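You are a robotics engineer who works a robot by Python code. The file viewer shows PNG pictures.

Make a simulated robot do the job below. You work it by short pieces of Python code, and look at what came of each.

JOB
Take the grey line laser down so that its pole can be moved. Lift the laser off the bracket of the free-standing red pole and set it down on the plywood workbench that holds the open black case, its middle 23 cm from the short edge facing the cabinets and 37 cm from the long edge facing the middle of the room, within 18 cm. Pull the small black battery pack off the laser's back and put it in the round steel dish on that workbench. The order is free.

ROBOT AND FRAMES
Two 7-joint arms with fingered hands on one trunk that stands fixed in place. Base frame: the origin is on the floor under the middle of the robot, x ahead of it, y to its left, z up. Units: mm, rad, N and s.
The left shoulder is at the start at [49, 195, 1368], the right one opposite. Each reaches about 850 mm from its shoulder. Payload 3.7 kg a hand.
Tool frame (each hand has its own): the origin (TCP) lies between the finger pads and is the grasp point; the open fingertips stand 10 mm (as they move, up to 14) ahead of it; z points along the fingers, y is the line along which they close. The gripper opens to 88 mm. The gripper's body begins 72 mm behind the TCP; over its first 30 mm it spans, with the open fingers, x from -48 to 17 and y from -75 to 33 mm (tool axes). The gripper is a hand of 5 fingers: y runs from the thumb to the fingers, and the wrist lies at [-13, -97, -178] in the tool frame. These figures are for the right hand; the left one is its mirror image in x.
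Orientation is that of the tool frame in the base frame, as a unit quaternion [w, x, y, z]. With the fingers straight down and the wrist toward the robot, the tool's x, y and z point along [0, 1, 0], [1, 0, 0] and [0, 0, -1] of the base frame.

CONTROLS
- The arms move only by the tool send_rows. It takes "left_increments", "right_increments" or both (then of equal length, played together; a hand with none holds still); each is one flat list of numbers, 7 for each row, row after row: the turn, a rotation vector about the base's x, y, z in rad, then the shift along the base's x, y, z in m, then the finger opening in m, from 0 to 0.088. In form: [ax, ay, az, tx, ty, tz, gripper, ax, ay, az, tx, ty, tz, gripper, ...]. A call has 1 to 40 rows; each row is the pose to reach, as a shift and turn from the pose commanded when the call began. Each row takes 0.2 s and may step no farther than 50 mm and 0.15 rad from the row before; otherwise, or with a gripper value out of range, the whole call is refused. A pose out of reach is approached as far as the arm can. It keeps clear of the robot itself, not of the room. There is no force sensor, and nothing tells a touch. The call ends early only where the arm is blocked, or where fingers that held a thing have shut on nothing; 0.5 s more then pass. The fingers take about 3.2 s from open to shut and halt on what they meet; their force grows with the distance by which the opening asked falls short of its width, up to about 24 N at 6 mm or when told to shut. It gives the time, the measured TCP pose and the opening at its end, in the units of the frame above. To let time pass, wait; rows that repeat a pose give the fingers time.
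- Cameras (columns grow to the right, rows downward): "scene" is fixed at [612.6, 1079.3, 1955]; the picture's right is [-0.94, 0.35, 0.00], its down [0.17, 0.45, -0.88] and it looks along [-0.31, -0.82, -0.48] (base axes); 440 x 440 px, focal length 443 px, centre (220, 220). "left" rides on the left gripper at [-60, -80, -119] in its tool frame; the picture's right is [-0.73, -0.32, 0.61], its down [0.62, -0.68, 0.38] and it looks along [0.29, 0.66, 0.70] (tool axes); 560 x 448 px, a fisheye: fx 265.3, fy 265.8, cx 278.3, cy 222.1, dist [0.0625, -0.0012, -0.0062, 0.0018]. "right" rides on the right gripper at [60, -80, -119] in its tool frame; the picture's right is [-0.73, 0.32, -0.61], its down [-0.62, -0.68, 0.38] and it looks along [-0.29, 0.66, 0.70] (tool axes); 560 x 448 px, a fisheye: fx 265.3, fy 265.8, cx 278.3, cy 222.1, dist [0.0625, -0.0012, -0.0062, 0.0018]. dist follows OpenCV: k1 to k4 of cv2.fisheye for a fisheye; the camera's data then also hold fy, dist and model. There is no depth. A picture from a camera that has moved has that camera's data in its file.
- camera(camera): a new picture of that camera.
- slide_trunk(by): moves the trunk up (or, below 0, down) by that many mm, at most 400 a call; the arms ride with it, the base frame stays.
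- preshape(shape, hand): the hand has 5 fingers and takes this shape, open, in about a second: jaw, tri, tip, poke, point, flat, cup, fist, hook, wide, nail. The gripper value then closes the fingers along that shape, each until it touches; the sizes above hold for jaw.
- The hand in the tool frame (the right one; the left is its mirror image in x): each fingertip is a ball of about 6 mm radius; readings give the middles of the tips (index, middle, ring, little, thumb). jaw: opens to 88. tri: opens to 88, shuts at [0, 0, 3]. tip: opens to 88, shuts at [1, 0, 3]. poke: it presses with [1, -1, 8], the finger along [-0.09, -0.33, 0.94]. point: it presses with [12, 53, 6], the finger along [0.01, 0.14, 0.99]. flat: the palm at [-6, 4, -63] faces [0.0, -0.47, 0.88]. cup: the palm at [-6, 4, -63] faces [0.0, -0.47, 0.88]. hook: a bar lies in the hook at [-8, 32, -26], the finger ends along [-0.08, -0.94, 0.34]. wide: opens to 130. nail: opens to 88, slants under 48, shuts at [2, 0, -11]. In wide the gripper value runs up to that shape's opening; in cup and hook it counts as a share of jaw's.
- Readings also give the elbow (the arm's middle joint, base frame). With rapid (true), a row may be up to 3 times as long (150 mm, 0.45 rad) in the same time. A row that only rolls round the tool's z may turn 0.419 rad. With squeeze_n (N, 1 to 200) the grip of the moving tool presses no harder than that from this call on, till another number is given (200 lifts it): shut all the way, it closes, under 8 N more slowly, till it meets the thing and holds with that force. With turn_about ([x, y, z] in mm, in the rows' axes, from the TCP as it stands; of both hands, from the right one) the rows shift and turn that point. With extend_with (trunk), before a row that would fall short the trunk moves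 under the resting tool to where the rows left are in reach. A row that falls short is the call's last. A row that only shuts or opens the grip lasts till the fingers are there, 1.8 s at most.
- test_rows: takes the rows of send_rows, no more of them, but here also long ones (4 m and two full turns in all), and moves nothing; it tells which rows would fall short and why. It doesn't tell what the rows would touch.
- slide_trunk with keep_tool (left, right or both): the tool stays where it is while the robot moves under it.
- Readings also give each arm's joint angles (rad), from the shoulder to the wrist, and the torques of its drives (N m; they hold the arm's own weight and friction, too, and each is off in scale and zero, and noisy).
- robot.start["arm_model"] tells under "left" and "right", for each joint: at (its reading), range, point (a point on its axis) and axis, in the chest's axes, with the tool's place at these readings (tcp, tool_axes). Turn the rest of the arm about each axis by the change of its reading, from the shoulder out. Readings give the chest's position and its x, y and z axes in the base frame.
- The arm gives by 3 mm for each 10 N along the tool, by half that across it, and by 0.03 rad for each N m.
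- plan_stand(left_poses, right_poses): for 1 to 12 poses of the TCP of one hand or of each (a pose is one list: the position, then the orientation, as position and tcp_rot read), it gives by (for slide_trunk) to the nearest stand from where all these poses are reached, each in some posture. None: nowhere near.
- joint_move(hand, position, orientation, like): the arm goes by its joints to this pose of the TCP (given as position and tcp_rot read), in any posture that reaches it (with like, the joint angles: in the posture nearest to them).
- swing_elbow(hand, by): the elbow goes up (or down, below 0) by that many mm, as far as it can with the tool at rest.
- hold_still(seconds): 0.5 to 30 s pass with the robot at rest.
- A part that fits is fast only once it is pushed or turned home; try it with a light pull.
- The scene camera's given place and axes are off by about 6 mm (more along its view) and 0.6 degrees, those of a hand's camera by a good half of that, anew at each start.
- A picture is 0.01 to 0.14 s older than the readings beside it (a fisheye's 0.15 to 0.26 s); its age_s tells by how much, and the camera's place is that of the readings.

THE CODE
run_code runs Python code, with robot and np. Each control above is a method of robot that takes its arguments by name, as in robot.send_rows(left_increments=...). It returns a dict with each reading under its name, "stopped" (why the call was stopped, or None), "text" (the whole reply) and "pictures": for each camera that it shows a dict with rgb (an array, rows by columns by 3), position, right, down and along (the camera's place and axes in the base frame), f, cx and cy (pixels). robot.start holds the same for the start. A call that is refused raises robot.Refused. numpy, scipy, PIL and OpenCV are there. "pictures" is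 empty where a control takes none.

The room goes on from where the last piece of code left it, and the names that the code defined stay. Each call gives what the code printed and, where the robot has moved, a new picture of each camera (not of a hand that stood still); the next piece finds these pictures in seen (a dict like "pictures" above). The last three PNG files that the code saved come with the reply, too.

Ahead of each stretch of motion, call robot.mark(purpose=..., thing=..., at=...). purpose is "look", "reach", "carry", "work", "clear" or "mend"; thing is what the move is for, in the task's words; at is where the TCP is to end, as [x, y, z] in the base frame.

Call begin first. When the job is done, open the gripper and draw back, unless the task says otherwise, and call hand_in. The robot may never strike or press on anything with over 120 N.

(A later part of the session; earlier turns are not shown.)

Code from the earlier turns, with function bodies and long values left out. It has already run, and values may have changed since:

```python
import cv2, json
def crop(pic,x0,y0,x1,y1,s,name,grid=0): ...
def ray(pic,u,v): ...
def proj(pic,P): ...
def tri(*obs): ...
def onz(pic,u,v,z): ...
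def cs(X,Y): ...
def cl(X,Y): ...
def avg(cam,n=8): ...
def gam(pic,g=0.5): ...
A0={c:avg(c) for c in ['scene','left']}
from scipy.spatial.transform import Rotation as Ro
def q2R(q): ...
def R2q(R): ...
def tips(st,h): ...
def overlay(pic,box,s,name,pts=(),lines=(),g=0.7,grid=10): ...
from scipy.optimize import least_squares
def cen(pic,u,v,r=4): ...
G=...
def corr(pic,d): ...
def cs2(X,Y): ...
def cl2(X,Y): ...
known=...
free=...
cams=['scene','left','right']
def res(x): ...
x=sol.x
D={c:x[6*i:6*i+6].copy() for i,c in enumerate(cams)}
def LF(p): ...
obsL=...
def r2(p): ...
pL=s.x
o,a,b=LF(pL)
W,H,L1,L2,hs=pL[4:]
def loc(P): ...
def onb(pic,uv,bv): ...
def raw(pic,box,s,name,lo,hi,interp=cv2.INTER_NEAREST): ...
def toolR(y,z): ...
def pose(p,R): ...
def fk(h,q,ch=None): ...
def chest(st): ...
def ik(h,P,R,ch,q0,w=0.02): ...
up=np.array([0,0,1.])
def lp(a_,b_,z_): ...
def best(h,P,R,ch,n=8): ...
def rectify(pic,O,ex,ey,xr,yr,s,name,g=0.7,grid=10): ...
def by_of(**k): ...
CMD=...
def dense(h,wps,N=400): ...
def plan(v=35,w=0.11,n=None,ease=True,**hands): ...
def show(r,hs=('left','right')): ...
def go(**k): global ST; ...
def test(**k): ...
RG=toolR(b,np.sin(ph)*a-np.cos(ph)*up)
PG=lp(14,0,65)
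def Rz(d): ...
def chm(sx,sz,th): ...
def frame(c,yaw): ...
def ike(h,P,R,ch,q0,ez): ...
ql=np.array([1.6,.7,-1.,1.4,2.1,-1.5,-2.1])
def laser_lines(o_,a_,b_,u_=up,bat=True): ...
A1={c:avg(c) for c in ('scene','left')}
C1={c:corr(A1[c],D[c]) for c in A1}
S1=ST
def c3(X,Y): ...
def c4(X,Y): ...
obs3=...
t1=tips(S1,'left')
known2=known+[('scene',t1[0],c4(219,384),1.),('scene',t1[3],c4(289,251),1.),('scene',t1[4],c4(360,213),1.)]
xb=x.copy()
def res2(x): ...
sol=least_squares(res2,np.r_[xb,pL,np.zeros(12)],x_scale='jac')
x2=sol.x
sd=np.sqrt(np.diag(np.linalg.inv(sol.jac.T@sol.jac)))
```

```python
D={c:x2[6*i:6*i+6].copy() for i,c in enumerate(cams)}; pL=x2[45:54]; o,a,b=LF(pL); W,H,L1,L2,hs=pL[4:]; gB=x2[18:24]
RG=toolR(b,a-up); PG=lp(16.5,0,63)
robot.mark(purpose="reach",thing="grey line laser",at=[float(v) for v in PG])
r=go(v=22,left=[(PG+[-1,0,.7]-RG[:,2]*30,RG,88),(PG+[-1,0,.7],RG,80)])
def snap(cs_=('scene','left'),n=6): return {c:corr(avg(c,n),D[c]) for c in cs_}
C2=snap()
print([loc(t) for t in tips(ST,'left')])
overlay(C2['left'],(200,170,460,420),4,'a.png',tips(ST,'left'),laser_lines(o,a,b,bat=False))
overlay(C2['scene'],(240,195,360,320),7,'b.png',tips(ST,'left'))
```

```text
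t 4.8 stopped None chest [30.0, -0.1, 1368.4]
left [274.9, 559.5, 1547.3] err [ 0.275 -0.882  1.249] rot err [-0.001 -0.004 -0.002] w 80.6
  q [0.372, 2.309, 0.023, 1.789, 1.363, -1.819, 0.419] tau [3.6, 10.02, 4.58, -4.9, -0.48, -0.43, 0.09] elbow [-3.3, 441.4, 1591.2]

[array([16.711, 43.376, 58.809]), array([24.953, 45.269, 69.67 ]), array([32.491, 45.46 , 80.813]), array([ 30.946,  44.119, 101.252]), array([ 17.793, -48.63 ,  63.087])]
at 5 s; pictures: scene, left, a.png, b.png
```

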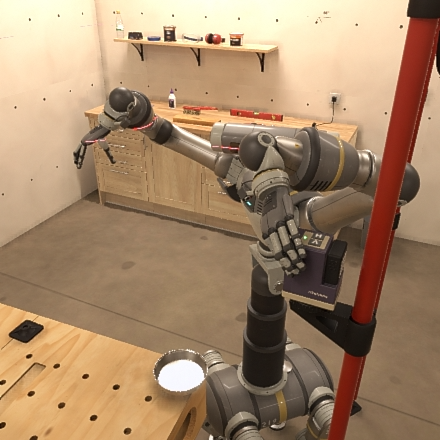

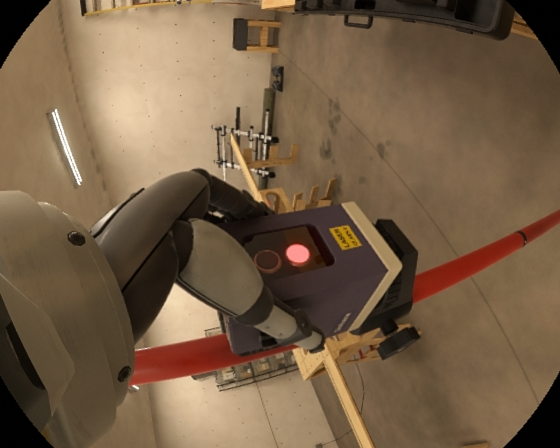

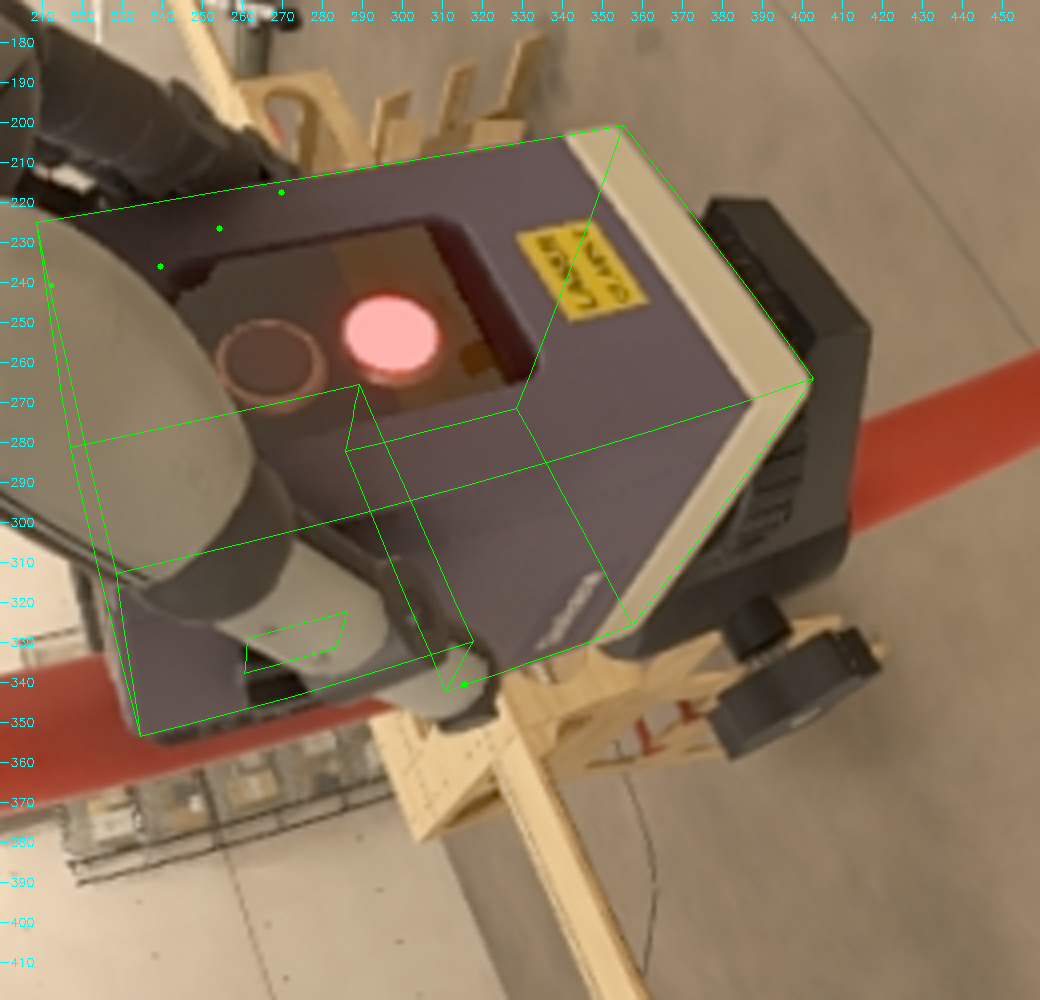

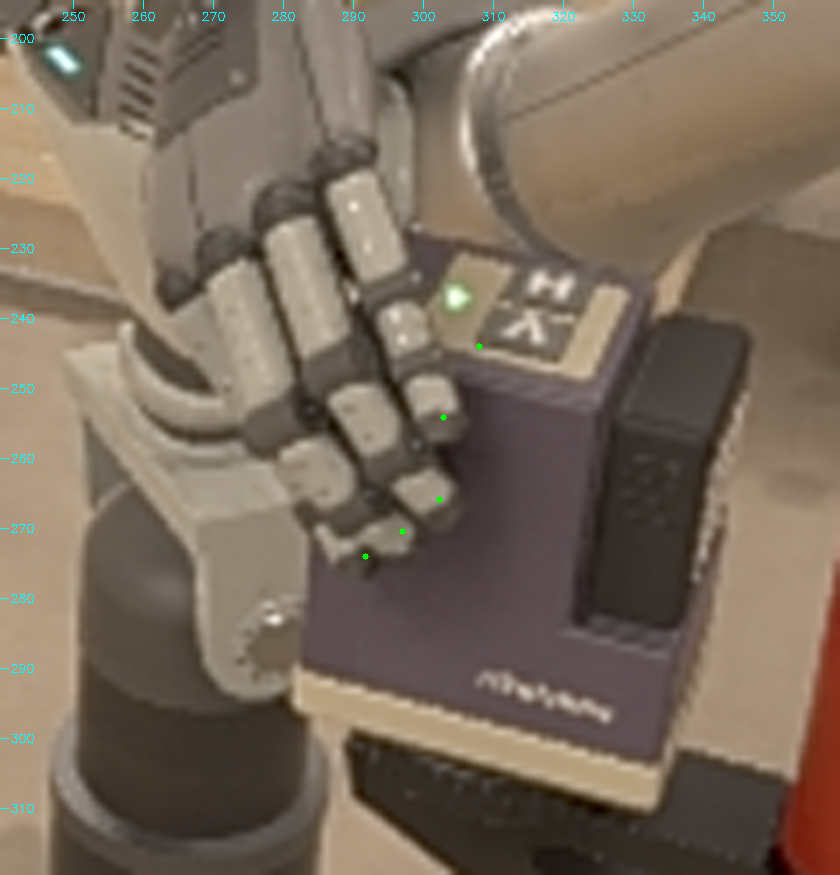

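```python
p0=CMD['left'][0]
r=go(n=7,ease=False,left=[(p0+[0,0,-1.5],RG,44)])
C3=snap()
print([loc(t) for t in tips(ST,'left')])
overlay(C3['left'],(200,170,460,420),4,'a.png',tips(ST,'left'),laser_lines(o,a,b,bat=False))
overlay(C3['scene'],(240,195,360,320),7,'b.png',tips(ST,'left'),laser_lines(o,a,b,bat=False))
```

```text
t 6.9 stopped None chest [28.9, -0.4, 1368.7]
left [273.2, 561.6, 1545.1] err [-1.425  1.218  0.549] rot err [-0.001  0.002 -0.001] w 62.9
  q [0.374, 2.306, 0.017, 1.791, 1.36, -1.819, 0.421] tau [3.54, 9.8, 5.41, -4.53, -0.78, 0.75, 0.25] elbow [-4.3, 441.8, 1586.9]

[array([18.417, 35.214, 55.949]), array([27.949, 35.445, 66.921]), array([35.218, 35.477, 78.88 ]), array([35.121, 39.819, 97.325]), array([ 20.511, -34.175,  60.422])]
at 7 s; pictures: scene, left, a.png, b.png
```

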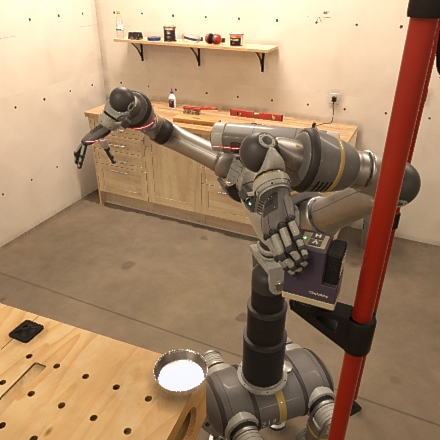

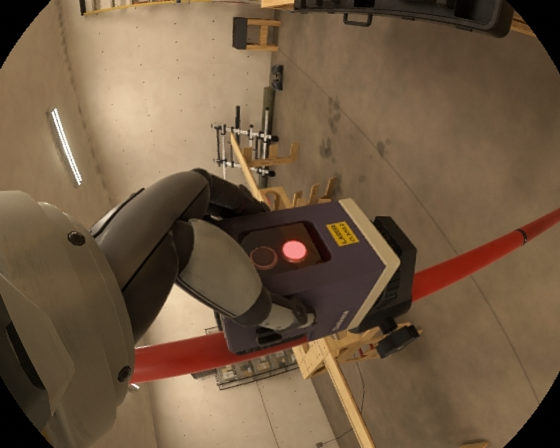

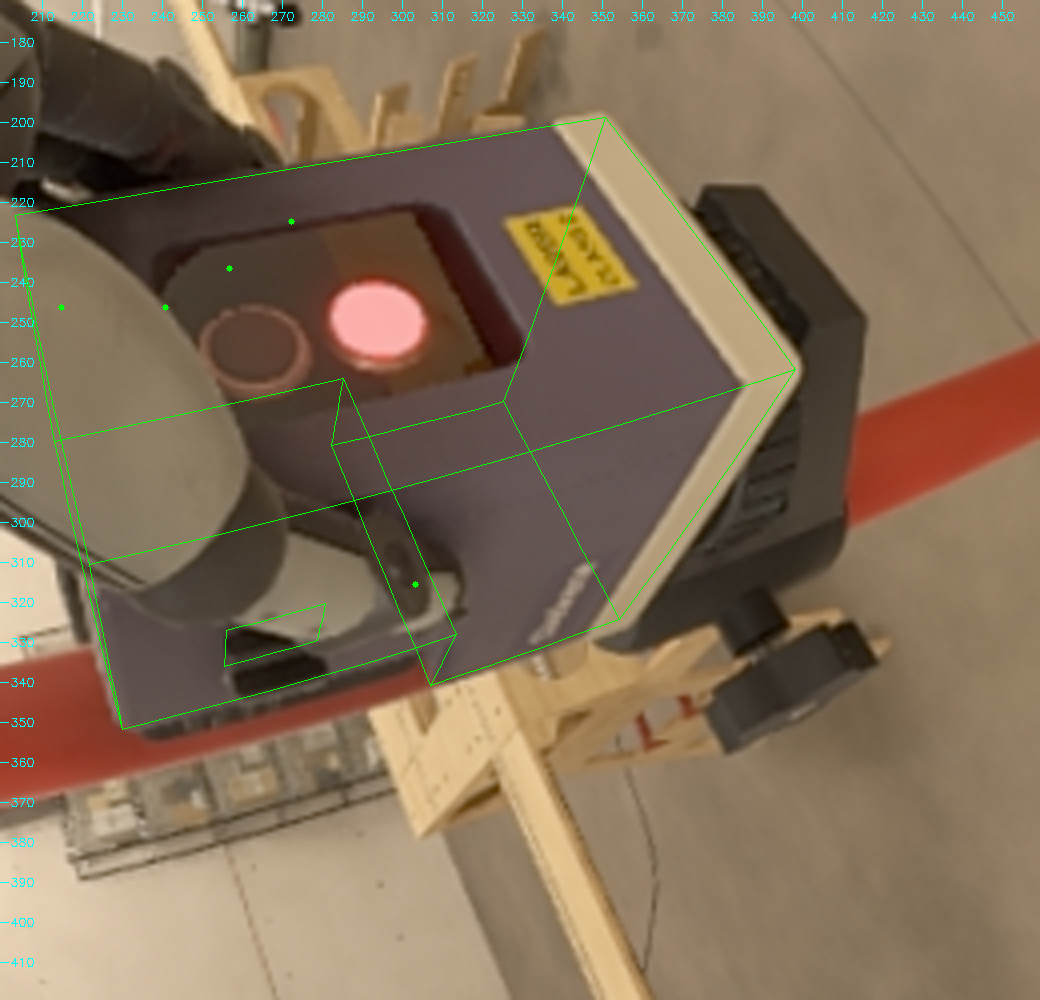

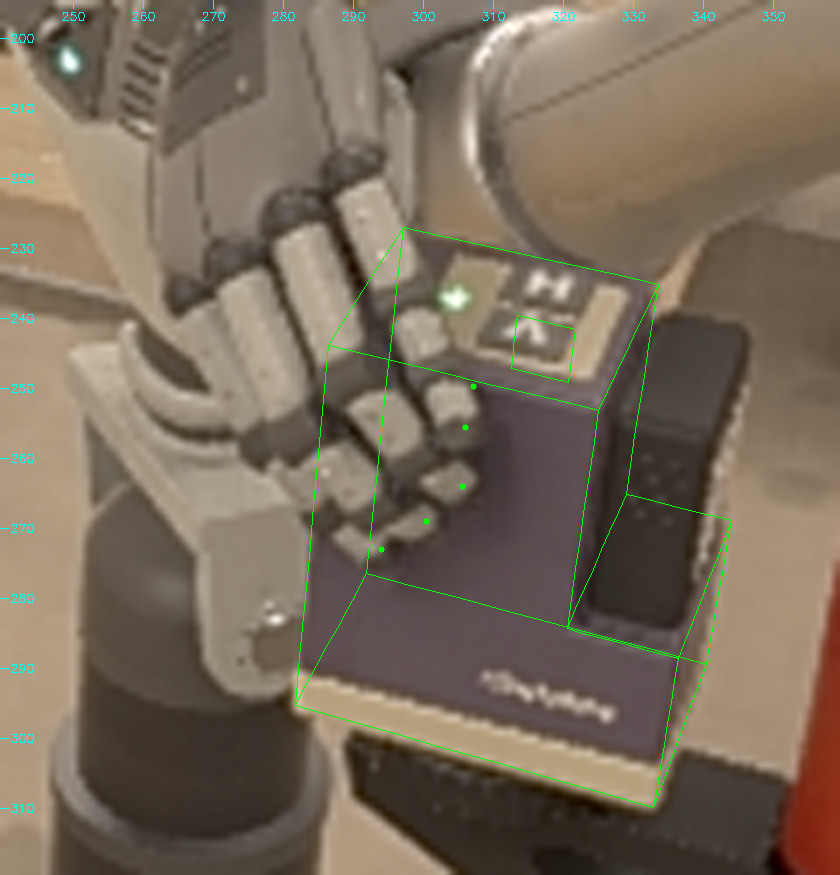

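```python
e1=np.array([np.cos(gB[3]),np.sin(gB[3]),0]); e2=np.array([-e1[1],e1[0],0])
TGT=gB[:3]+270*e1+75*e2; print(TGT)
SG=ST
# laser frame in the tool frame
Pc=CMD['left'][0].copy(); HOLD=(RG.T@(o-Pc),RG.T@np.stack([a,b,up],1))
o_,a_,b_=frame(TGT,-55)
robot.mark(purpose="carry",thing="grey line laser",at=[float(v) for v in o_+17*a_+62*up])
r=go(v=8,left=[(Pc+up*30,RG,44)])
def held():
    p,R=CMD['left']; M=R@HOLD[1]; return p+R@HOLD[0],M[:,0],M[:,1],M[:,2]
C4=snap()
overlay(C4['left'],(200,170,460,420),4,'a.png',tips(ST,'left'),laser_lines(*held(),bat=False))
overlay(C4['scene'],(240,180,400,370),5,'b.png',tips(ST,'left'),laser_lines(*held(),bat=False))
```

```text
[763.26  141.865 955.81 ]
t 8.5 stopped None chest [28.7, 0.8, 1367.7]
left [274.0, 561.3, 1573.8] err [-0.625  0.918 -0.751] rot err [-0.006 -0.002 -0.002] w 58.5
  q [0.333, 2.346, 0.072, 1.693, 1.389, -1.82, 0.351] tau [5.2, 12.22, 6.06, -5.27, -1.42, 0.25, 0.05] elbow [1.6, 433.4, 1598.7]
at 8 s; pictures: scene, left, a.png, b.png
```

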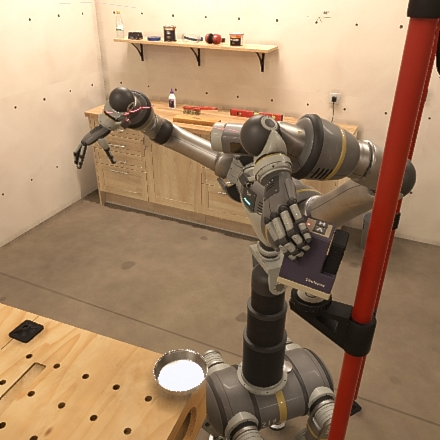

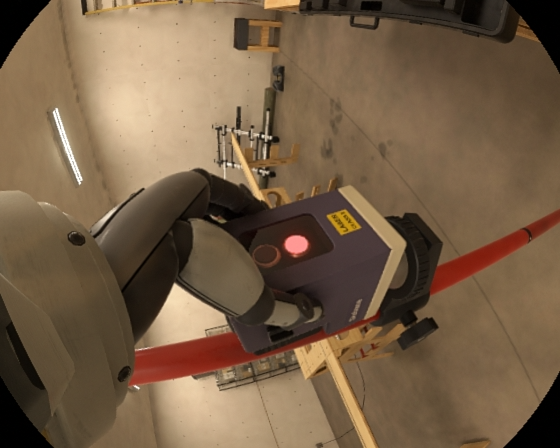

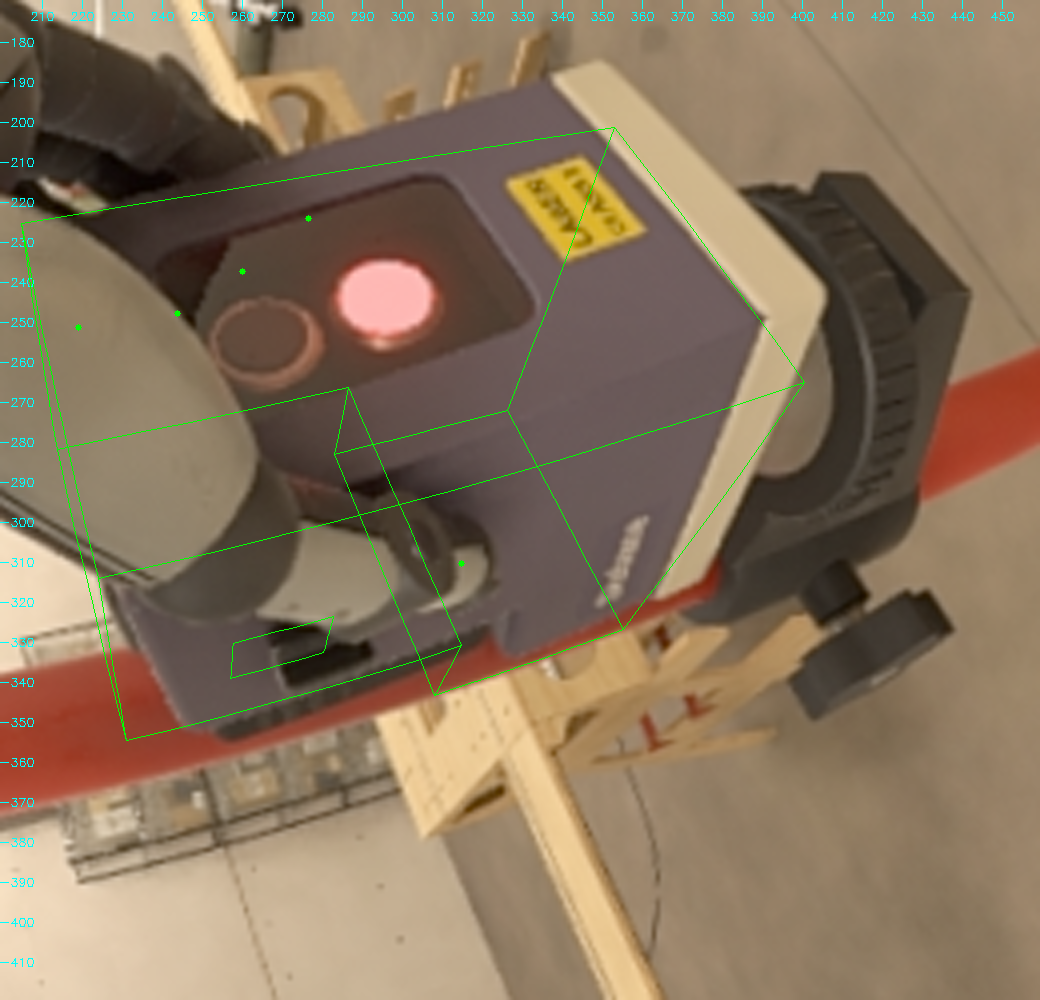

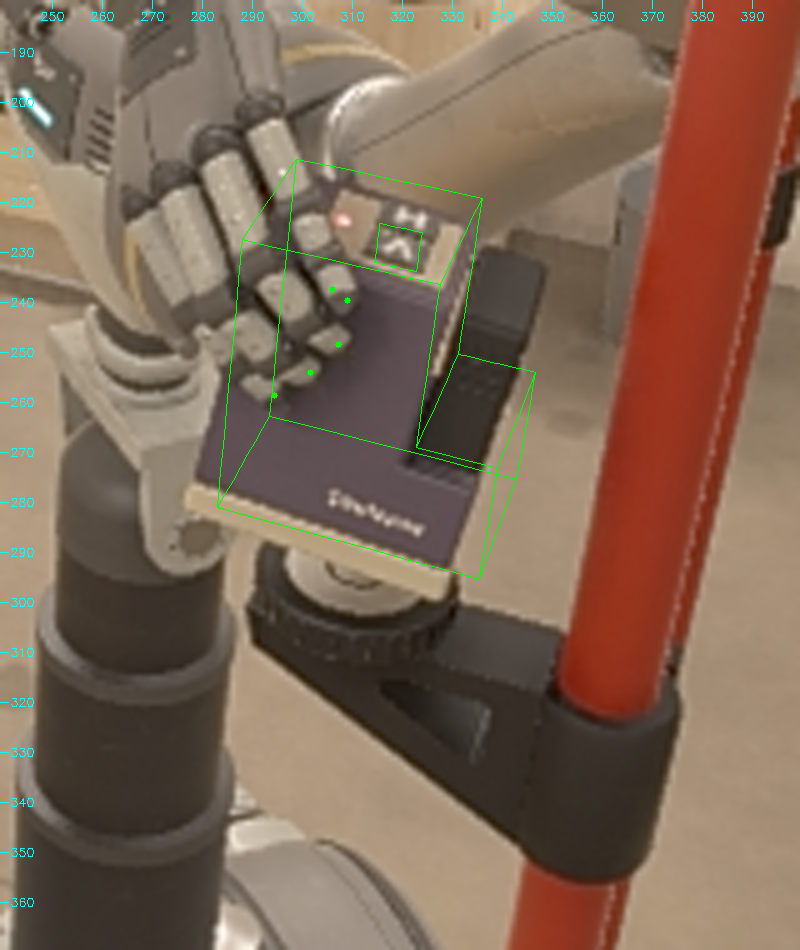

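```python
print(ST['left_fingertips'],SG['left_fingertips'])
overlay(C4['scene'],(270,205,360,310),10,'a.png',g=.5)
overlay(C2['left'],(300,180,420,345),6,'b.png',g=.6)
overlay(C4['left'],(300,180,420,345),6,'c.png',g=.6)
```

```text
[[-6.2, 36.7, 4.3], [9.3, 36.3, 3.3], [23.0, 35.6, 0.0], [36.7, 37.9, -11.6], [-6.1, -32.1, 3.0]] [[-5.2, 36.1, 4.3], [9.3, 36.3, 3.3], [22.9, 36.3, 0.0], [35.9, 40.6, -13.1], [-0.7, -33.3, 2.7]]
at 8 s; pictures: a.png, b.png, c.png
```

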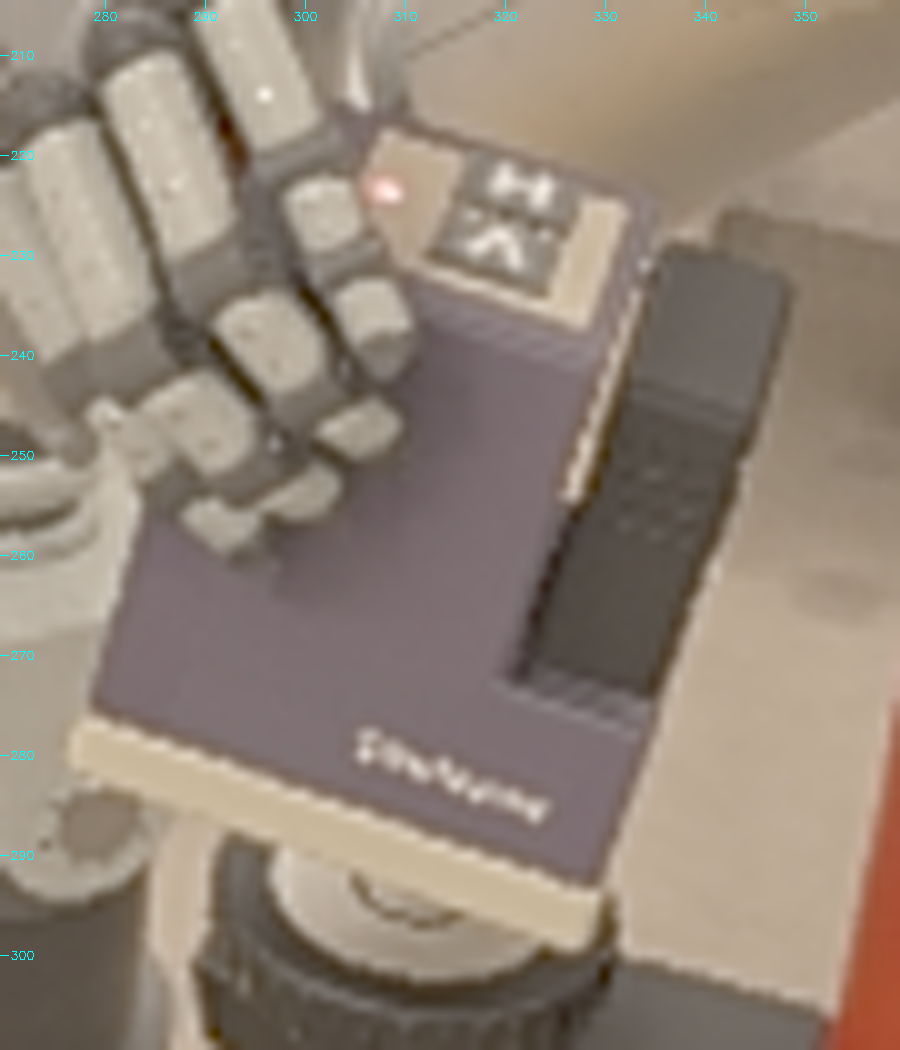

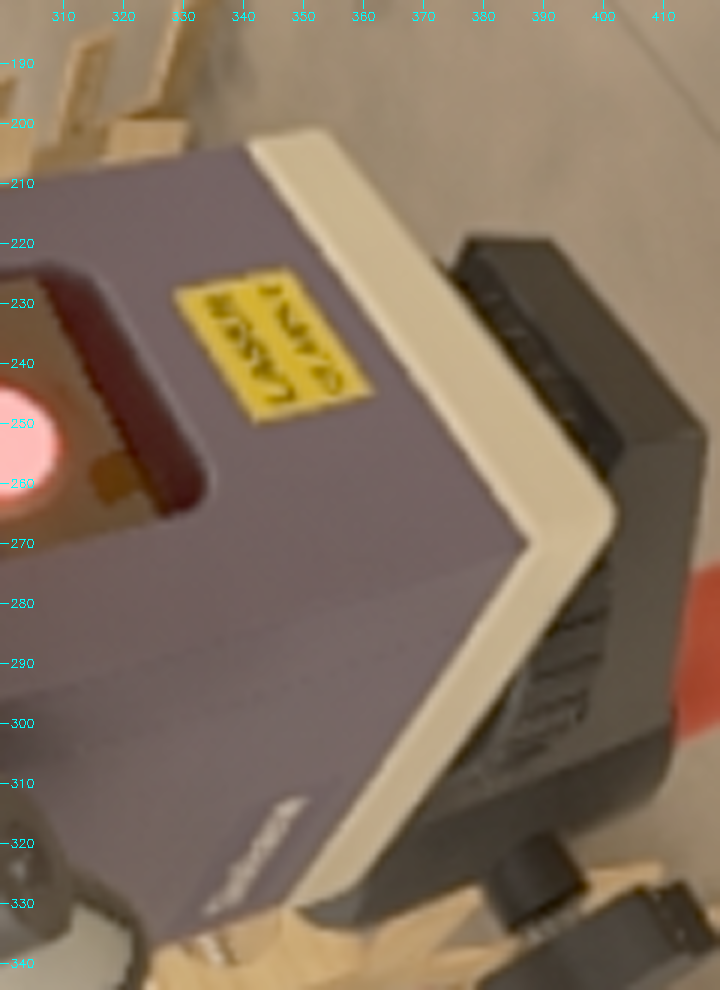

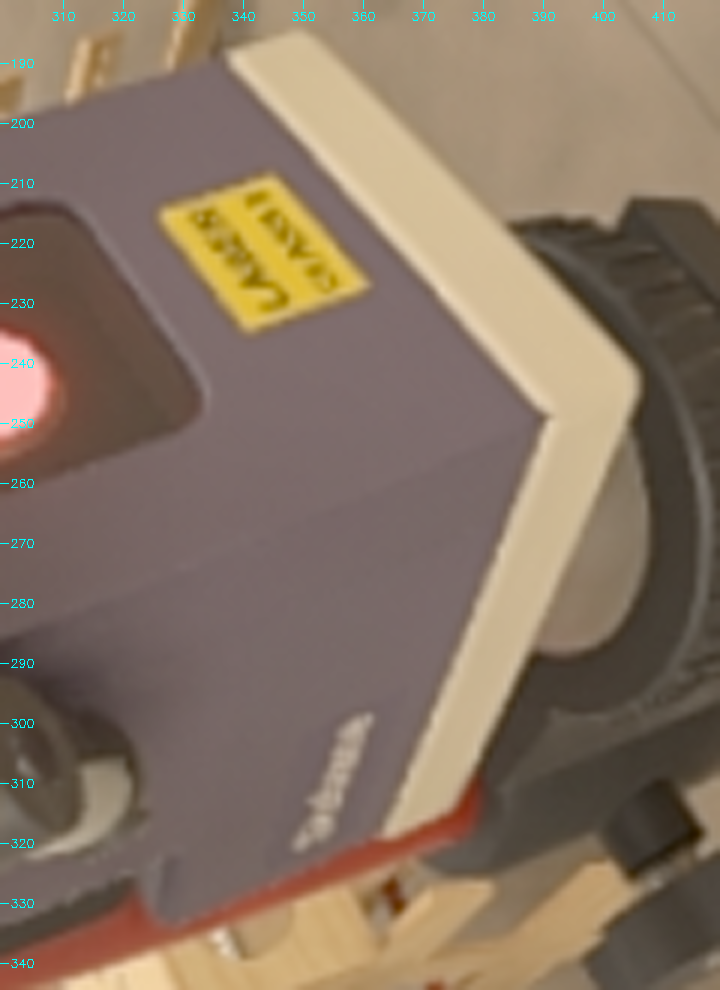

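```python
def c5(X,Y): return (300+X/6-.5,180+Y/6-.5)
def c6(X,Y): return (270+X/10-.5,205+Y/10-.5)
def ona(pic,uv,av):
    c,d=ray(pic,*uv); return loc(c+d*(av-(c-o)@a)/(d@a))
FE=[ona(C2['left'],c5(*p),0) for p in [(173,290),(288,268),(374,394),(255,423),(246,143),(529,543)]]+[onb(C2['left'],c5(289,904),-W/2)]
print(np.array(FE))
FT=[loc(P) for P in x2[24:45].reshape(-1,3)]; print(np.array(FT))
sc=corr(A0['scene'],D['scene'])
FS=[onb(sc,cs2(*p),W/2+1) for p in [(67,764),(586,910),(590,845),(75,702)]]; print(np.array(FS))
def fitpose(obs,init):
    o0,M0=init
    def f(p):
        M=Ro.from_rotvec(p[3:]).as_matrix()@M0; r=[]
        for pic,q,uv,s_ in obs: r+=list((proj(pic,o0+p[:3]+M@q)[0]-uv)/s_)
        return r
    s=least_squares(f,np.zeros(6),x_scale=[1,1,1,.01,.01,.01]); print('res',np.round(s.fun,1))
    return o0+s.x[:3],Ro.from_rotvec(s.x[3:]).as_matrix()@M0
uvL=[c5(*p) for p in [(157,213),(273,173),(372,288),(248,334),(226,56),(550,417),(383,835)]]
obs=[(C4['left'],q,uv,.5) for q,uv in zip(FE,uvL)]+[(C4['scene'],FT[i],c6(*p),.7) for i,p in [(0,(383,189)),(1,(496,250)),(2,(521,184)),(4,(385,125)),(5,(585,330)),(6,(632,204))]]+[(C4['scene'],q,c6(*p),.7) for q,p in zip(FS,[(66,768),(583,953),(603,893),(82,713)])]
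oh,Mh=fitpose(obs,(held()[0],np.stack([a,b,up],1)))
M0=np.stack([a,b,up],1)
print(loc(oh),np.degrees(Ro.from_matrix(M0.T@Mh).as_rotvec()),np.degrees(Ro.from_matrix(Mh@M0.T).as_rotvec()))
print([Mh.T@(t-oh) for t in tips(ST,'left')])
```

```text
[[  0.      9.644  32.359]
 [ -0.      9.513  18.201]
 [  0.     -8.925  18.217]
 [  0.     -8.883  32.395]
 [  0.     29.315  12.664]
 [ -0.    -30.012  12.527]
 [ 89.183 -29.397   8.977]]
[[ 21.108   0.817 105.235]
 [ 40.077  10.867 107.725]
 [ 39.972 -10.637 107.427]
 [ 16.445  20.273 104.085]
 [ 15.731 -21.564 104.464]
 [ 56.737  21.424 104.681]
 [ 56.394 -21.981 104.68 ]]
[[-0.341 30.397 -0.943]
 [87.6   30.397 -0.351]
 [86.527 30.397 12.797]
 [ 0.044 30.397 12.416]]
res [-0.3  0.1  0.3  1.1 -0.2  0.5  0.3 -0.1 -0.9  1.2 -1.4  0.7  1.8 -1.2 -0.5  0.8 -1.1 -0.6 -1.3  0.6 -1.6  0.6 -1.1 -0.5 -1.7 -0.1 -0.7  1.1 -0.2
  0.7 -0.8 -0.1 -0.2 -0.1]
[-11.635   6.335  29.163] [ 2.405  7.794 -3.392] [-3.857 -7.187  3.392]
[array([18.997, 33.587, 56.689]), array([27.635, 34.31 , 69.584]), array([33.374, 34.564, 82.47 ]), array([ 32.362,  37.674, 100.27 ]), array([ 21.995, -35.032,  60.884])]
at 8 s; pictures: none, as the robot has not moved
```

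```python
p,R=CMD['left']; HOLD=(R.T@(oh-p),R.T@Mh)
def handfor(c,yaw):
    o_,a_,b_=frame(c,yaw); M=np.stack([a_,b_,up],1); R=M@HOLD[1].T; return o_-R@HOLD[0],R
_,Rlev=handfor([0,0,0],134.6-4)
r=go(v=12,w=.05,left=[(p-35*a+5*up,Rlev,44)])
print(ST['left_fingertips'])
C5=snap()
def track(p0,p1,uvs):
    g0=cv2.cvtColor(p0['rgb'],cv2.COLOR_RGB2GRAY); g1=cv2.cvtColor(p1['rgb'],cv2.COLOR_RGB2GRAY)
    n,st,er=cv2.calcOpticalFlowPyrLK(g0,g1,np.float32(uvs).reshape(-1,1,2),None,winSize=(11,11),maxLevel=1)
    return n.reshape(-1,2)
print(track(C4['left'],C5['left'],uvL)-uvL)
overlay(C5['left'],(200,170,460,420),4,'a.png',tips(ST,'left'),laser_lines(*held(),bat=False))
overlay(C5['scene'],(220,180,380,370),5,'b.png',tips(ST,'left'),laser_lines(*held(),bat=False))
```

```text
t 10.2 stopped None chest [28.8, 0.8, 1367.7]
left [299.6, 535.8, 1578.6] err [ 0.389  0.328 -0.951] rot err [-0.002  0.001 -0.003] w 58.5
  q [0.251, 2.393, 0.133, 1.74, 1.395, -1.789, 0.267] tau [6.33, 10.87, 5.64, -5.75, -1.45, 0.04, 0.04] elbow [16.9, 419.2, 1613.9]

[[-6.2, 36.7, 4.3], [9.3, 36.3, 3.3], [23.0, 35.6, 0.0], [36.7, 39.7, -10.9], [-4.8, -32.8, 2.7]]
[[ 0.752  0.851]
 [ 0.218  1.079]
 [-0.455  0.693]
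 [-0.132  0.25 ]
 [-0.013 -0.197]
 [-0.087  1.107]
 [-0.382  0.478]]
at 10 s; pictures: scene, left, a.png, b.png
```

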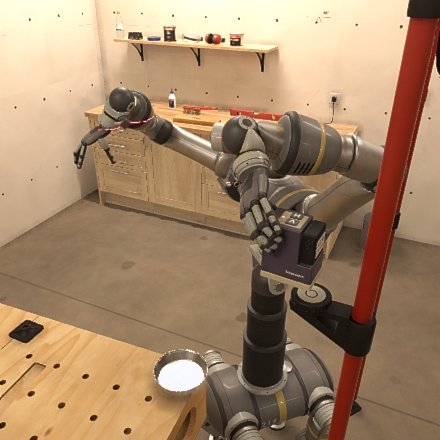

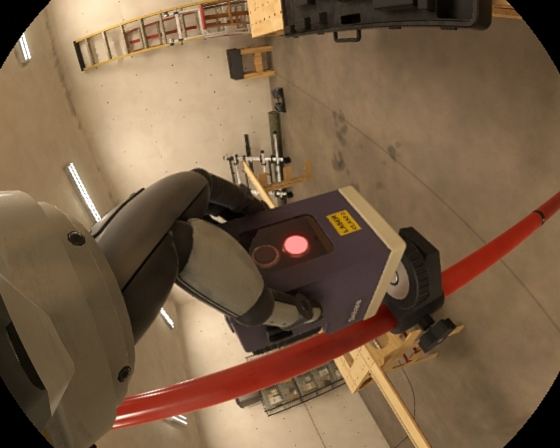

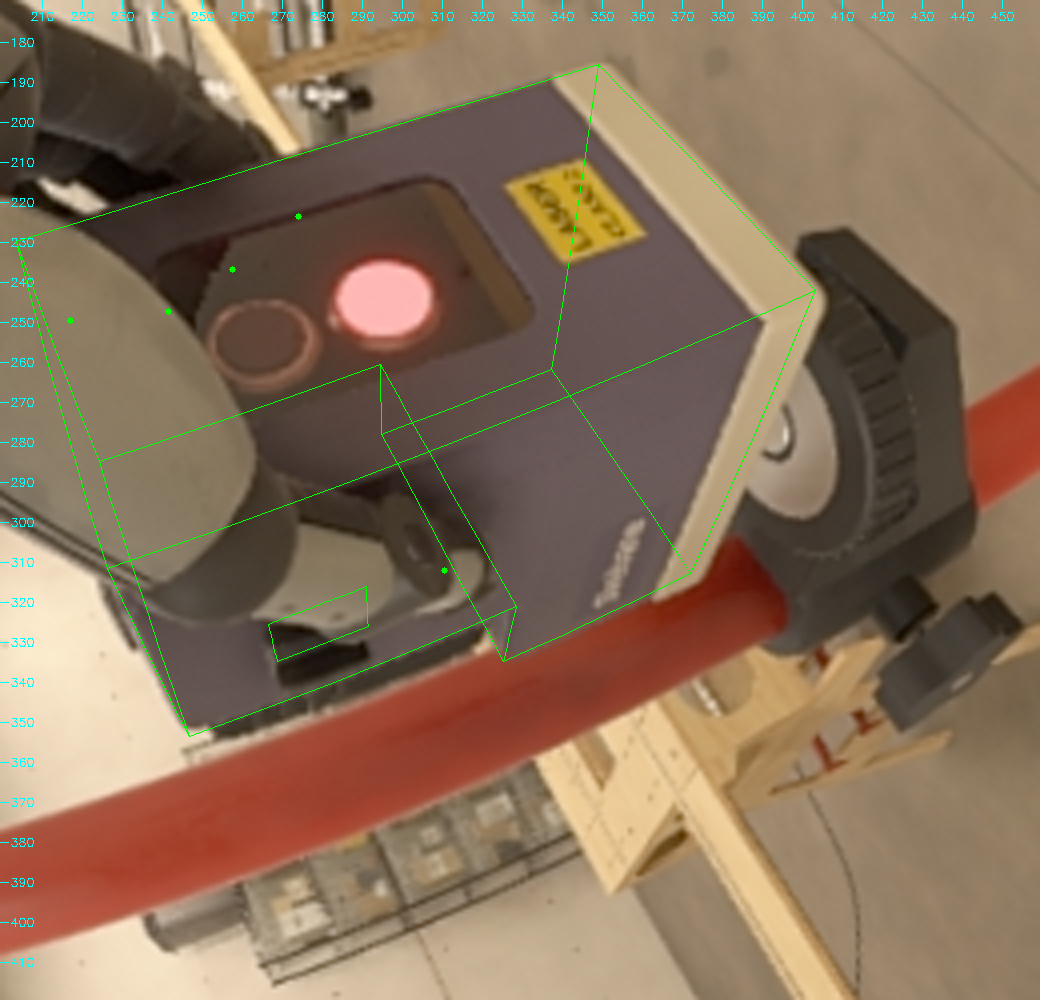

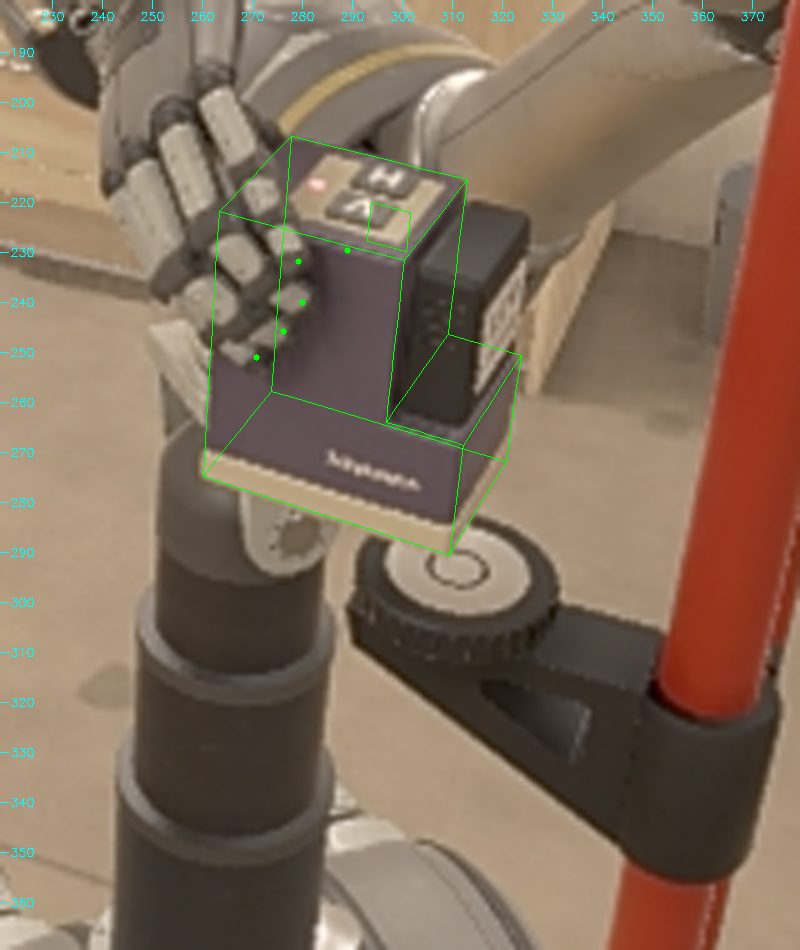

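```python
pA,RA=handfor([630,205,1310],-45)
pM,RM=handfor([510,420,1460],50)
print(pA,pM)
r=test(v=30,w=.11,left=[(pM,RM,44),(pA,RA,44)])
out,end,tr=plan(v=30,w=.11,left=[(pM,RM,44),(pA,RA,44)])
q=np.array(ST['left_joint angles'])
for i,(p,R) in enumerate(tr['left']):
    q,e=ik('left',p,R,chest(ST),q,.02)
    if i%3==0: print(i,np.round(p),round(e,1),np.round(q,2),np.round(fk('left',q,chest(ST))[2][[3,5]]).ravel())
```

```text
[ 615.476  223.573 1376.594] [ 492.763  403.912 1526.594]
30 every row is in reach
left fingertips at the last pose, as now bent (base frame): [[588.0, 200.0, 1368.0], [594.0, 194.0, 1380.0], [598.0, 189.0, 1393.0], [594.0, 187.0, 1410.0], [639.0, 245.0, 1372.0]]
0 [ 304.  532. 1578.] 0.0 [ 0.25  2.39  0.14  1.75  1.4  -1.77  0.26] [  15.  420. 1613.  307.  370. 1700.]
3 [ 345.  505. 1567.] 0.0 [ 0.26  2.33  0.22  1.84  1.41 -1.63  0.17] [  17.  434. 1600.  300.  349. 1689.]
6 [ 390.  474. 1555.] 0.0 [ 0.24  2.24  0.3   1.9   1.42 -1.45  0.03] [  25.  451. 1582.  298.  341. 1677.]
9 [ 434.  443. 1541.] 0.0 [ 0.19  2.15  0.37  1.91  1.47 -1.26 -0.16] [  40.  468. 1561.  304.  346. 1663.]
12 [ 473.  411. 1524.] 0.0 [ 0.11  2.06  0.44  1.9   1.57 -1.07 -0.41] [  57.  484. 1536.  318.  361. 1646.]
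15 [ 506.  378. 1502.] 0.0 [-0.03  1.98  0.53  1.86  1.76 -0.91 -0.77] [  79.  495. 1514.  344.  380. 1624.]
18 [ 534.  343. 1476.] 0.0 [-0.26  1.95  0.67  1.77  2.08 -0.82 -1.24] [ 107.  498. 1498.  382.  398. 1598.]
21 [ 559.  307. 1446.] 0.0 [-0.55  1.98  0.86  1.64  2.44 -0.87 -1.75] [ 146.  492. 1488.  432.  408. 1568.]
24 [ 583.  271. 1416.] 0.0 [-0.84  2.09  1.01  1.43  2.72 -1.06 -2.18] [ 198.  472. 1482.  495.  408. 1538.]
27 [ 607.  236. 1387.] 0.0 [-1.1   2.28  1.18  1.13  2.84 -1.36 -2.49] [ 265.  431. 1466.  568.  393. 1509.]
at 10 s; pictures: scene
```

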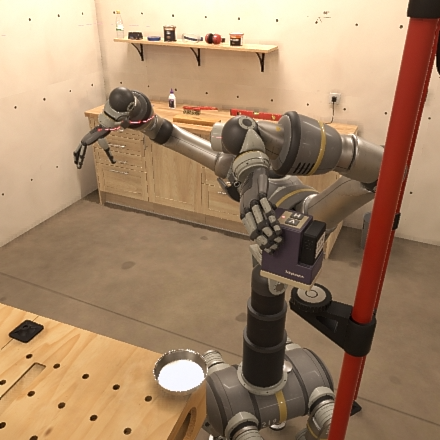

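```python
pLow,RLow=handfor([480,150,1030],-30)
r=test(v=48,w=.148,ease=False,left=[(pM,RM,44),(pA,RA,44),(pLow,RLow,44)])
for c,yaw in (([450,420,1330],90),([430,430,1330],110),([480,400,1340],60)):
    pM2,RM2=handfor(c,yaw)
    pA2,RA2=handfor([610,205,1270],-45)
    r=test(v=48,w=.148,ease=False,left=[(pM2,RM2,44),(pA2,RA2,44),(pLow,RLow,44)])
q0=np.array(ST['left_joint angles'])
for ez in (1300,1360):
    q1,e=ike('left',pA,RA,chest(ST),ql,ez); print(q1,e)
    for s_ in np.linspace(0,1,11):
        p,R,pts=fk('left',q0+(q1-q0)*s_,chest(ST)); M=R@HOLD[1]
        print('  ',np.round(p),'tilt',round(np.degrees(np.arccos(min(1,M[2,2])))),np.round(M[2],2),np.round(pts[3]))
```

```text
26 left hand would fall short: row 25, 26 (row 25: joint 1, 5 at its end (1 is at the shoulder); short by 22.0 mm and 0.017 rad; another posture of the arm reaches the last pose; with extend_with the robot looks for a place from which the rows are in reach)
left fingertips at the last pose, as now bent (base frame): [[441.0, 134.0, 1088.0], [448.0, 130.0, 1100.0], [454.0, 127.0, 1113.0], [450.0, 123.0, 1130.0], [479.0, 191.0, 1092.0]]
26 left hand would fall short: row 25, 26 (row 25: joint 1, 5 at its end (1 is at the shoulder); short by 24.0 mm and 0.017 rad; another posture of the arm reaches the last pose; with extend_with the robot looks for a place from which the rows are in reach)
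left fingertips at the last pose, as now bent (base frame): [[441.0, 134.0, 1088.0], [448.0, 130.0, 1100.0], [454.0, 127.0, 1113.0], [450.0, 123.0, 1130.0], [479.0, 191.0, 1092.0]]
28 left hand would fall short: row 27, 28 (row 27: joint 1, 5 at its end (1 is at the shoulder); short by 24.0 mm and 0.017 rad; another posture of the arm reaches the last pose; with extend_with the robot looks for a place from which the rows are in reach)
left fingertips at the last pose, as now bent (base frame): [[441.0, 134.0, 1088.0], [448.0, 130.0, 1100.0], [454.0, 127.0, 1113.0], [450.0, 123.0, 1130.0], [479.0, 191.0, 1092.0]]
26 left hand would fall short: row 25, 26 (row 25: joint 1, 5 at its end (1 is at the shoulder); short by 23.0 mm and 0.017 rad; another posture of the arm reaches the last pose; with extend_with the robot looks for a place from which the rows are in reach)
left fingertips at the last pose, as now bent (base frame): [[441.0, 134.0, 1088.0], [448.0, 130.0, 1100.0], [454.0, 127.0, 1113.0], [450.0, 123.0, 1130.0], [479.0, 191.0, 1092.0]]
[ 1.316  0.484 -0.238  0.989  1.665 -1.987 -2.163] 0.04969796261215271
   [ 300.  536. 1579.] tilt 0 [-0. -0.  1.] [  15.  419. 1614.]
   [ 284.  578. 1541.] tilt 13 [-0.12 -0.2   0.97] [   7.  463. 1564.]
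   [ 284.  608. 1493.] tilt 25 [-0.27 -0.33  0.9 ] [  11.  496. 1509.]
   [ 301.  622. 1442.] tilt 35 [-0.42 -0.38  0.82] [  29.  518. 1453.]
   [ 335.  619. 1392.] tilt 41 [-0.55 -0.35  0.76] [  60.  528. 1401.]
   [ 382.  597. 1350.] tilt 43 [-0.63 -0.25  0.74] [ 102.  525. 1357.]
   [ 438.  556. 1322.] tilt 40 [-0.64 -0.11  0.76] [ 152.  510. 1323.]
   [ 497.  495. 1310.] tilt 34 [-0.56  0.01  0.83] [ 205.  484. 1302.]
   [ 552.  418. 1316.] tilt 25 [-0.41  0.09  0.91] [ 258.  446. 1296.]
   [ 593.  326. 1339.] tilt 13 [-0.21  0.08  0.97] [ 306.  399. 1303.]
   [ 615.  224. 1377.] tilt 0 [ 0. -0.  1.] [ 345.  344. 1322.]
[ 1.463  0.696 -0.804  0.989  2.114 -1.736 -2.249] 8.440084205126493e-09
   [ 300.  536. 1579.] tilt 0 [-0. -0.  1.] [  15.  419. 1614.]
   [ 280.  581. 1532.] tilt 16 [-0.13 -0.23  0.96] [   2.  460. 1567.]
   [ 279.  609. 1477.] tilt 29 [-0.3  -0.38  0.87] [   2.  491. 1516.]
   [ 297.  619. 1420.] tilt 39 [-0.47 -0.42  0.78] [  16.  514. 1465.]
   [ 333.  611. 1368.] tilt 45 [-0.61 -0.36  0.7 ] [  43.  526. 1417.]
   [ 382.  584. 1328.] tilt 46 [-0.69 -0.23  0.69] [  81.  528. 1377.]
   [ 439.  538. 1303.] tilt 43 [-0.68 -0.07  0.73] [ 128.  520. 1347.]
   [ 498.  477. 1297.] tilt 36 [-0.58  0.06  0.81] [ 179.  501. 1331.]
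   [ 550.  402. 1309.] tilt 25 [-0.41  0.12  0.9 ] [ 231.  473. 1328.]
   [ 591.  316. 1337.] tilt 13 [-0.21  0.1   0.97] [ 279.  437. 1338.]
   [ 615.  224. 1377.] tilt 0 [-0.  0.  1.] [ 319.  393. 1360.]
at 10 s; pictures: scene
```

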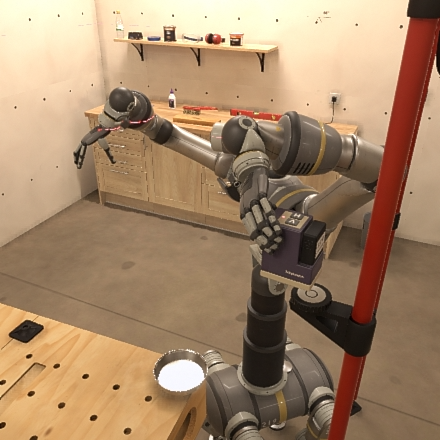

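```python
c_,d_=ray(sc,279,286); print('waist',[c_+d_*(y-c_[1])/d_[1] for y in (40,60,80)])
qu=np.array([-1.0,2.28,1.18,1.13,2.7,-1.36,-2.49])
for ch in (chm(153,1168,17),chm(195,1128,20),chm(195,1128,28),chm(220,1108,25),chm(220,1108,33)):
  for c in ([750,145,956],[715,145,956]):
    for yaw in (-45,-55):
        p,R=handfor(c,yaw); s_=''
        for ez in (1000,1400):
            q,e=ike('left',p,R,ch,qu,ez); s_+=' | %d %s %d'%(e,np.round(q,2),fk('left',q,ch)[2][3][2])
        print(round(ch[0][0]),round(np.degrees(np.arcsin(ch[1][0,2]))),c[0],yaw,s_)
```

```text
waist [array([   8.937,   40.   , 1036.462]), array([  20.493,   60.   , 1054.113]), array([  32.049,   80.   , 1071.764])]
134 17 750 -45  | 1 [-1.13  2.41  1.22  1.11  2.84 -1.19 -2.74] 1195 | 1 [-1.13  2.41  1.22  1.11  2.84 -1.19 -2.74] 1195
134 17 750 -55  | 11 [-1.13  2.5   1.19  0.94  2.84 -1.41 -2.85] 1197 | 11 [-1.13  2.5   1.19  0.94  2.84 -1.41 -2.85] 1197
134 17 715 -45  | 0 [-1.13  2.29  1.26  1.32  2.77 -1.11 -2.68] 1192 | 0 [-1.07  2.3   1.16  1.32  2.84 -1.1  -2.73] 1204
134 17 715 -55  | 0 [-1.13  2.4   1.21  1.12  2.84 -1.35 -2.84] 1194 | 0 [-1.13  2.4   1.21  1.12  2.84 -1.34 -2.84] 1195
176 20 750 -45  | 0 [-1.13  2.25  1.48  1.36  2.62 -1.18 -2.52] 1146 | 0 [-0.93  2.28  1.15  1.36  2.84 -1.12 -2.66] 1184
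176 20 750 -55  | 0 [-1.13  2.35  1.46  1.17  2.68 -1.4  -2.67] 1147 | 0 [-1.    2.37  1.21  1.17  2.84 -1.36 -2.77] 1174
176 20 715 -45  | 0 [-1.13  2.15  1.49  1.54  2.59 -1.12 -2.46] 1144 | 0 [-0.85  2.19  1.08  1.54  2.84 -1.04 -2.64] 1192
176 20 715 -55  | 0 [-1.13  2.23  1.48  1.37  2.65 -1.33 -2.61] 1145 | 0 [-0.93  2.27  1.16  1.37  2.84 -1.27 -2.75] 1183
177 28 750 -45  | 0 [-1.13  2.25  1.7   1.36  2.48 -1.23 -2.43] 1120 | 0 [-0.79  2.28  1.15  1.36  2.84 -1.12 -2.66] 1184
177 28 750 -55  | 0 [-1.13  2.35  1.72  1.17  2.51 -1.46 -2.58] 1119 | 0 [-0.86  2.37  1.21  1.17  2.84 -1.36 -2.77] 1174
177 28 715 -45  | 0 [-1.13  2.15  1.69  1.54  2.48 -1.16 -2.39] 1121 | 0 [-0.71  2.19  1.08  1.54  2.84 -1.04 -2.64] 1192
177 28 715 -55  | 0 [-1.13  2.24  1.7   1.37  2.52 -1.37 -2.53] 1120 | 0 [-0.79  2.27  1.16  1.37  2.84 -1.27 -2.75] 1183
202 25 750 -45  | 0 [-1.13  2.18  1.68  1.49  2.5  -1.2  -2.37] 1111 | 0 [-0.75  2.22  1.11  1.49  2.84 -1.09 -2.61] 1178
202 25 750 -55  | 0 [-1.13  2.27  1.68  1.31  2.55 -1.41 -2.52] 1111 | 0 [-0.84  2.3   1.19  1.31  2.84 -1.32 -2.72] 1168
202 25 715 -45  | 0 [-1.13  2.08  1.68  1.65  2.49 -1.14 -2.33] 1111 | 0 [-0.66  2.14  1.02  1.65  2.84 -1.02 -2.6 ] 1185
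202 25 715 -55  | 0 [-1.13  2.17  1.68  1.5   2.55 -1.34 -2.48] 1111 | 0 [-0.76  2.2   1.12  1.5   2.84 -1.24 -2.7 ] 1175
203 33 750 -45  | 0 [-1.13  2.2   1.89  1.49  2.38 -1.25 -2.3 ] 1087 | 0 [-0.61  2.22  1.11  1.49  2.84 -1.09 -2.61] 1178
203 33 750 -55  | 0 [-1.13  2.29  1.92  1.31  2.41 -1.47 -2.44] 1085 | 0 [-0.7   2.3   1.19  1.31  2.84 -1.32 -2.72] 1168
203 33 715 -45  | 0 [-1.13  2.1   1.87  1.65  2.4  -1.19 -2.27] 1090 | 0 [-0.52  2.14  1.02  1.65  2.84 -1.02 -2.6 ] 1185
203 33 715 -55  | 0 [-1.13  2.18  1.89  1.5   2.45 -1.39 -2.41] 1087 | 0 [-0.62  2.2   1.12  1.5   2.84 -1.24 -2.7 ] 1175
at 10 s; pictures: none, as the robot has not moved
```

```python
robot.mark(purpose="carry",thing="grey line laser",at=[float(v) for v in handfor([745,150,956],-55)[0]])
r=go(v=30,w=.115,left=[(pM,RM,44),(pA,RA,44)])
print(ST['left_fingertips'])
C6=snap(('scene','left','right'))
print(track(C5['left'],C6['left'],uvL)-uvL)
overlay(C6['left'],(200,170,460,420),4,'a.png',tips(ST,'left'),laser_lines(*held(),bat=False))
```

```text
t 16.6 stopped None chest [29.0, 0.6, 1367.7]
left [613.5, 224.0, 1375.5] err [-1.976  0.427 -1.094] rot err [ 0.004 -0.005  0.001] w 60.5
  q [-1.147, 2.358, 1.178, 1.012, 2.878, -1.468, -2.588] tau [20.57, 2.95, 8.0, -2.78, 1.43, 0.47, -0.04] elbow [285.9, 410.4, 1463.5]

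[[-6.2, 36.7, 4.3], [8.3, 36.5, 2.9], [23.1, 36.0, 0.7], [35.7, 36.9, -11.2], [-4.3, -32.9, 2.9]]
[[  0.82   -0.03 ]
 [  2.397   2.173]
 [ -4.71   -5.814]
 [  0.135  -0.845]
 [  1.347  -0.645]
 [  0.813  -0.054]
 [-54.747 146.956]]
at 17 s; pictures: scene, left, a.png
```

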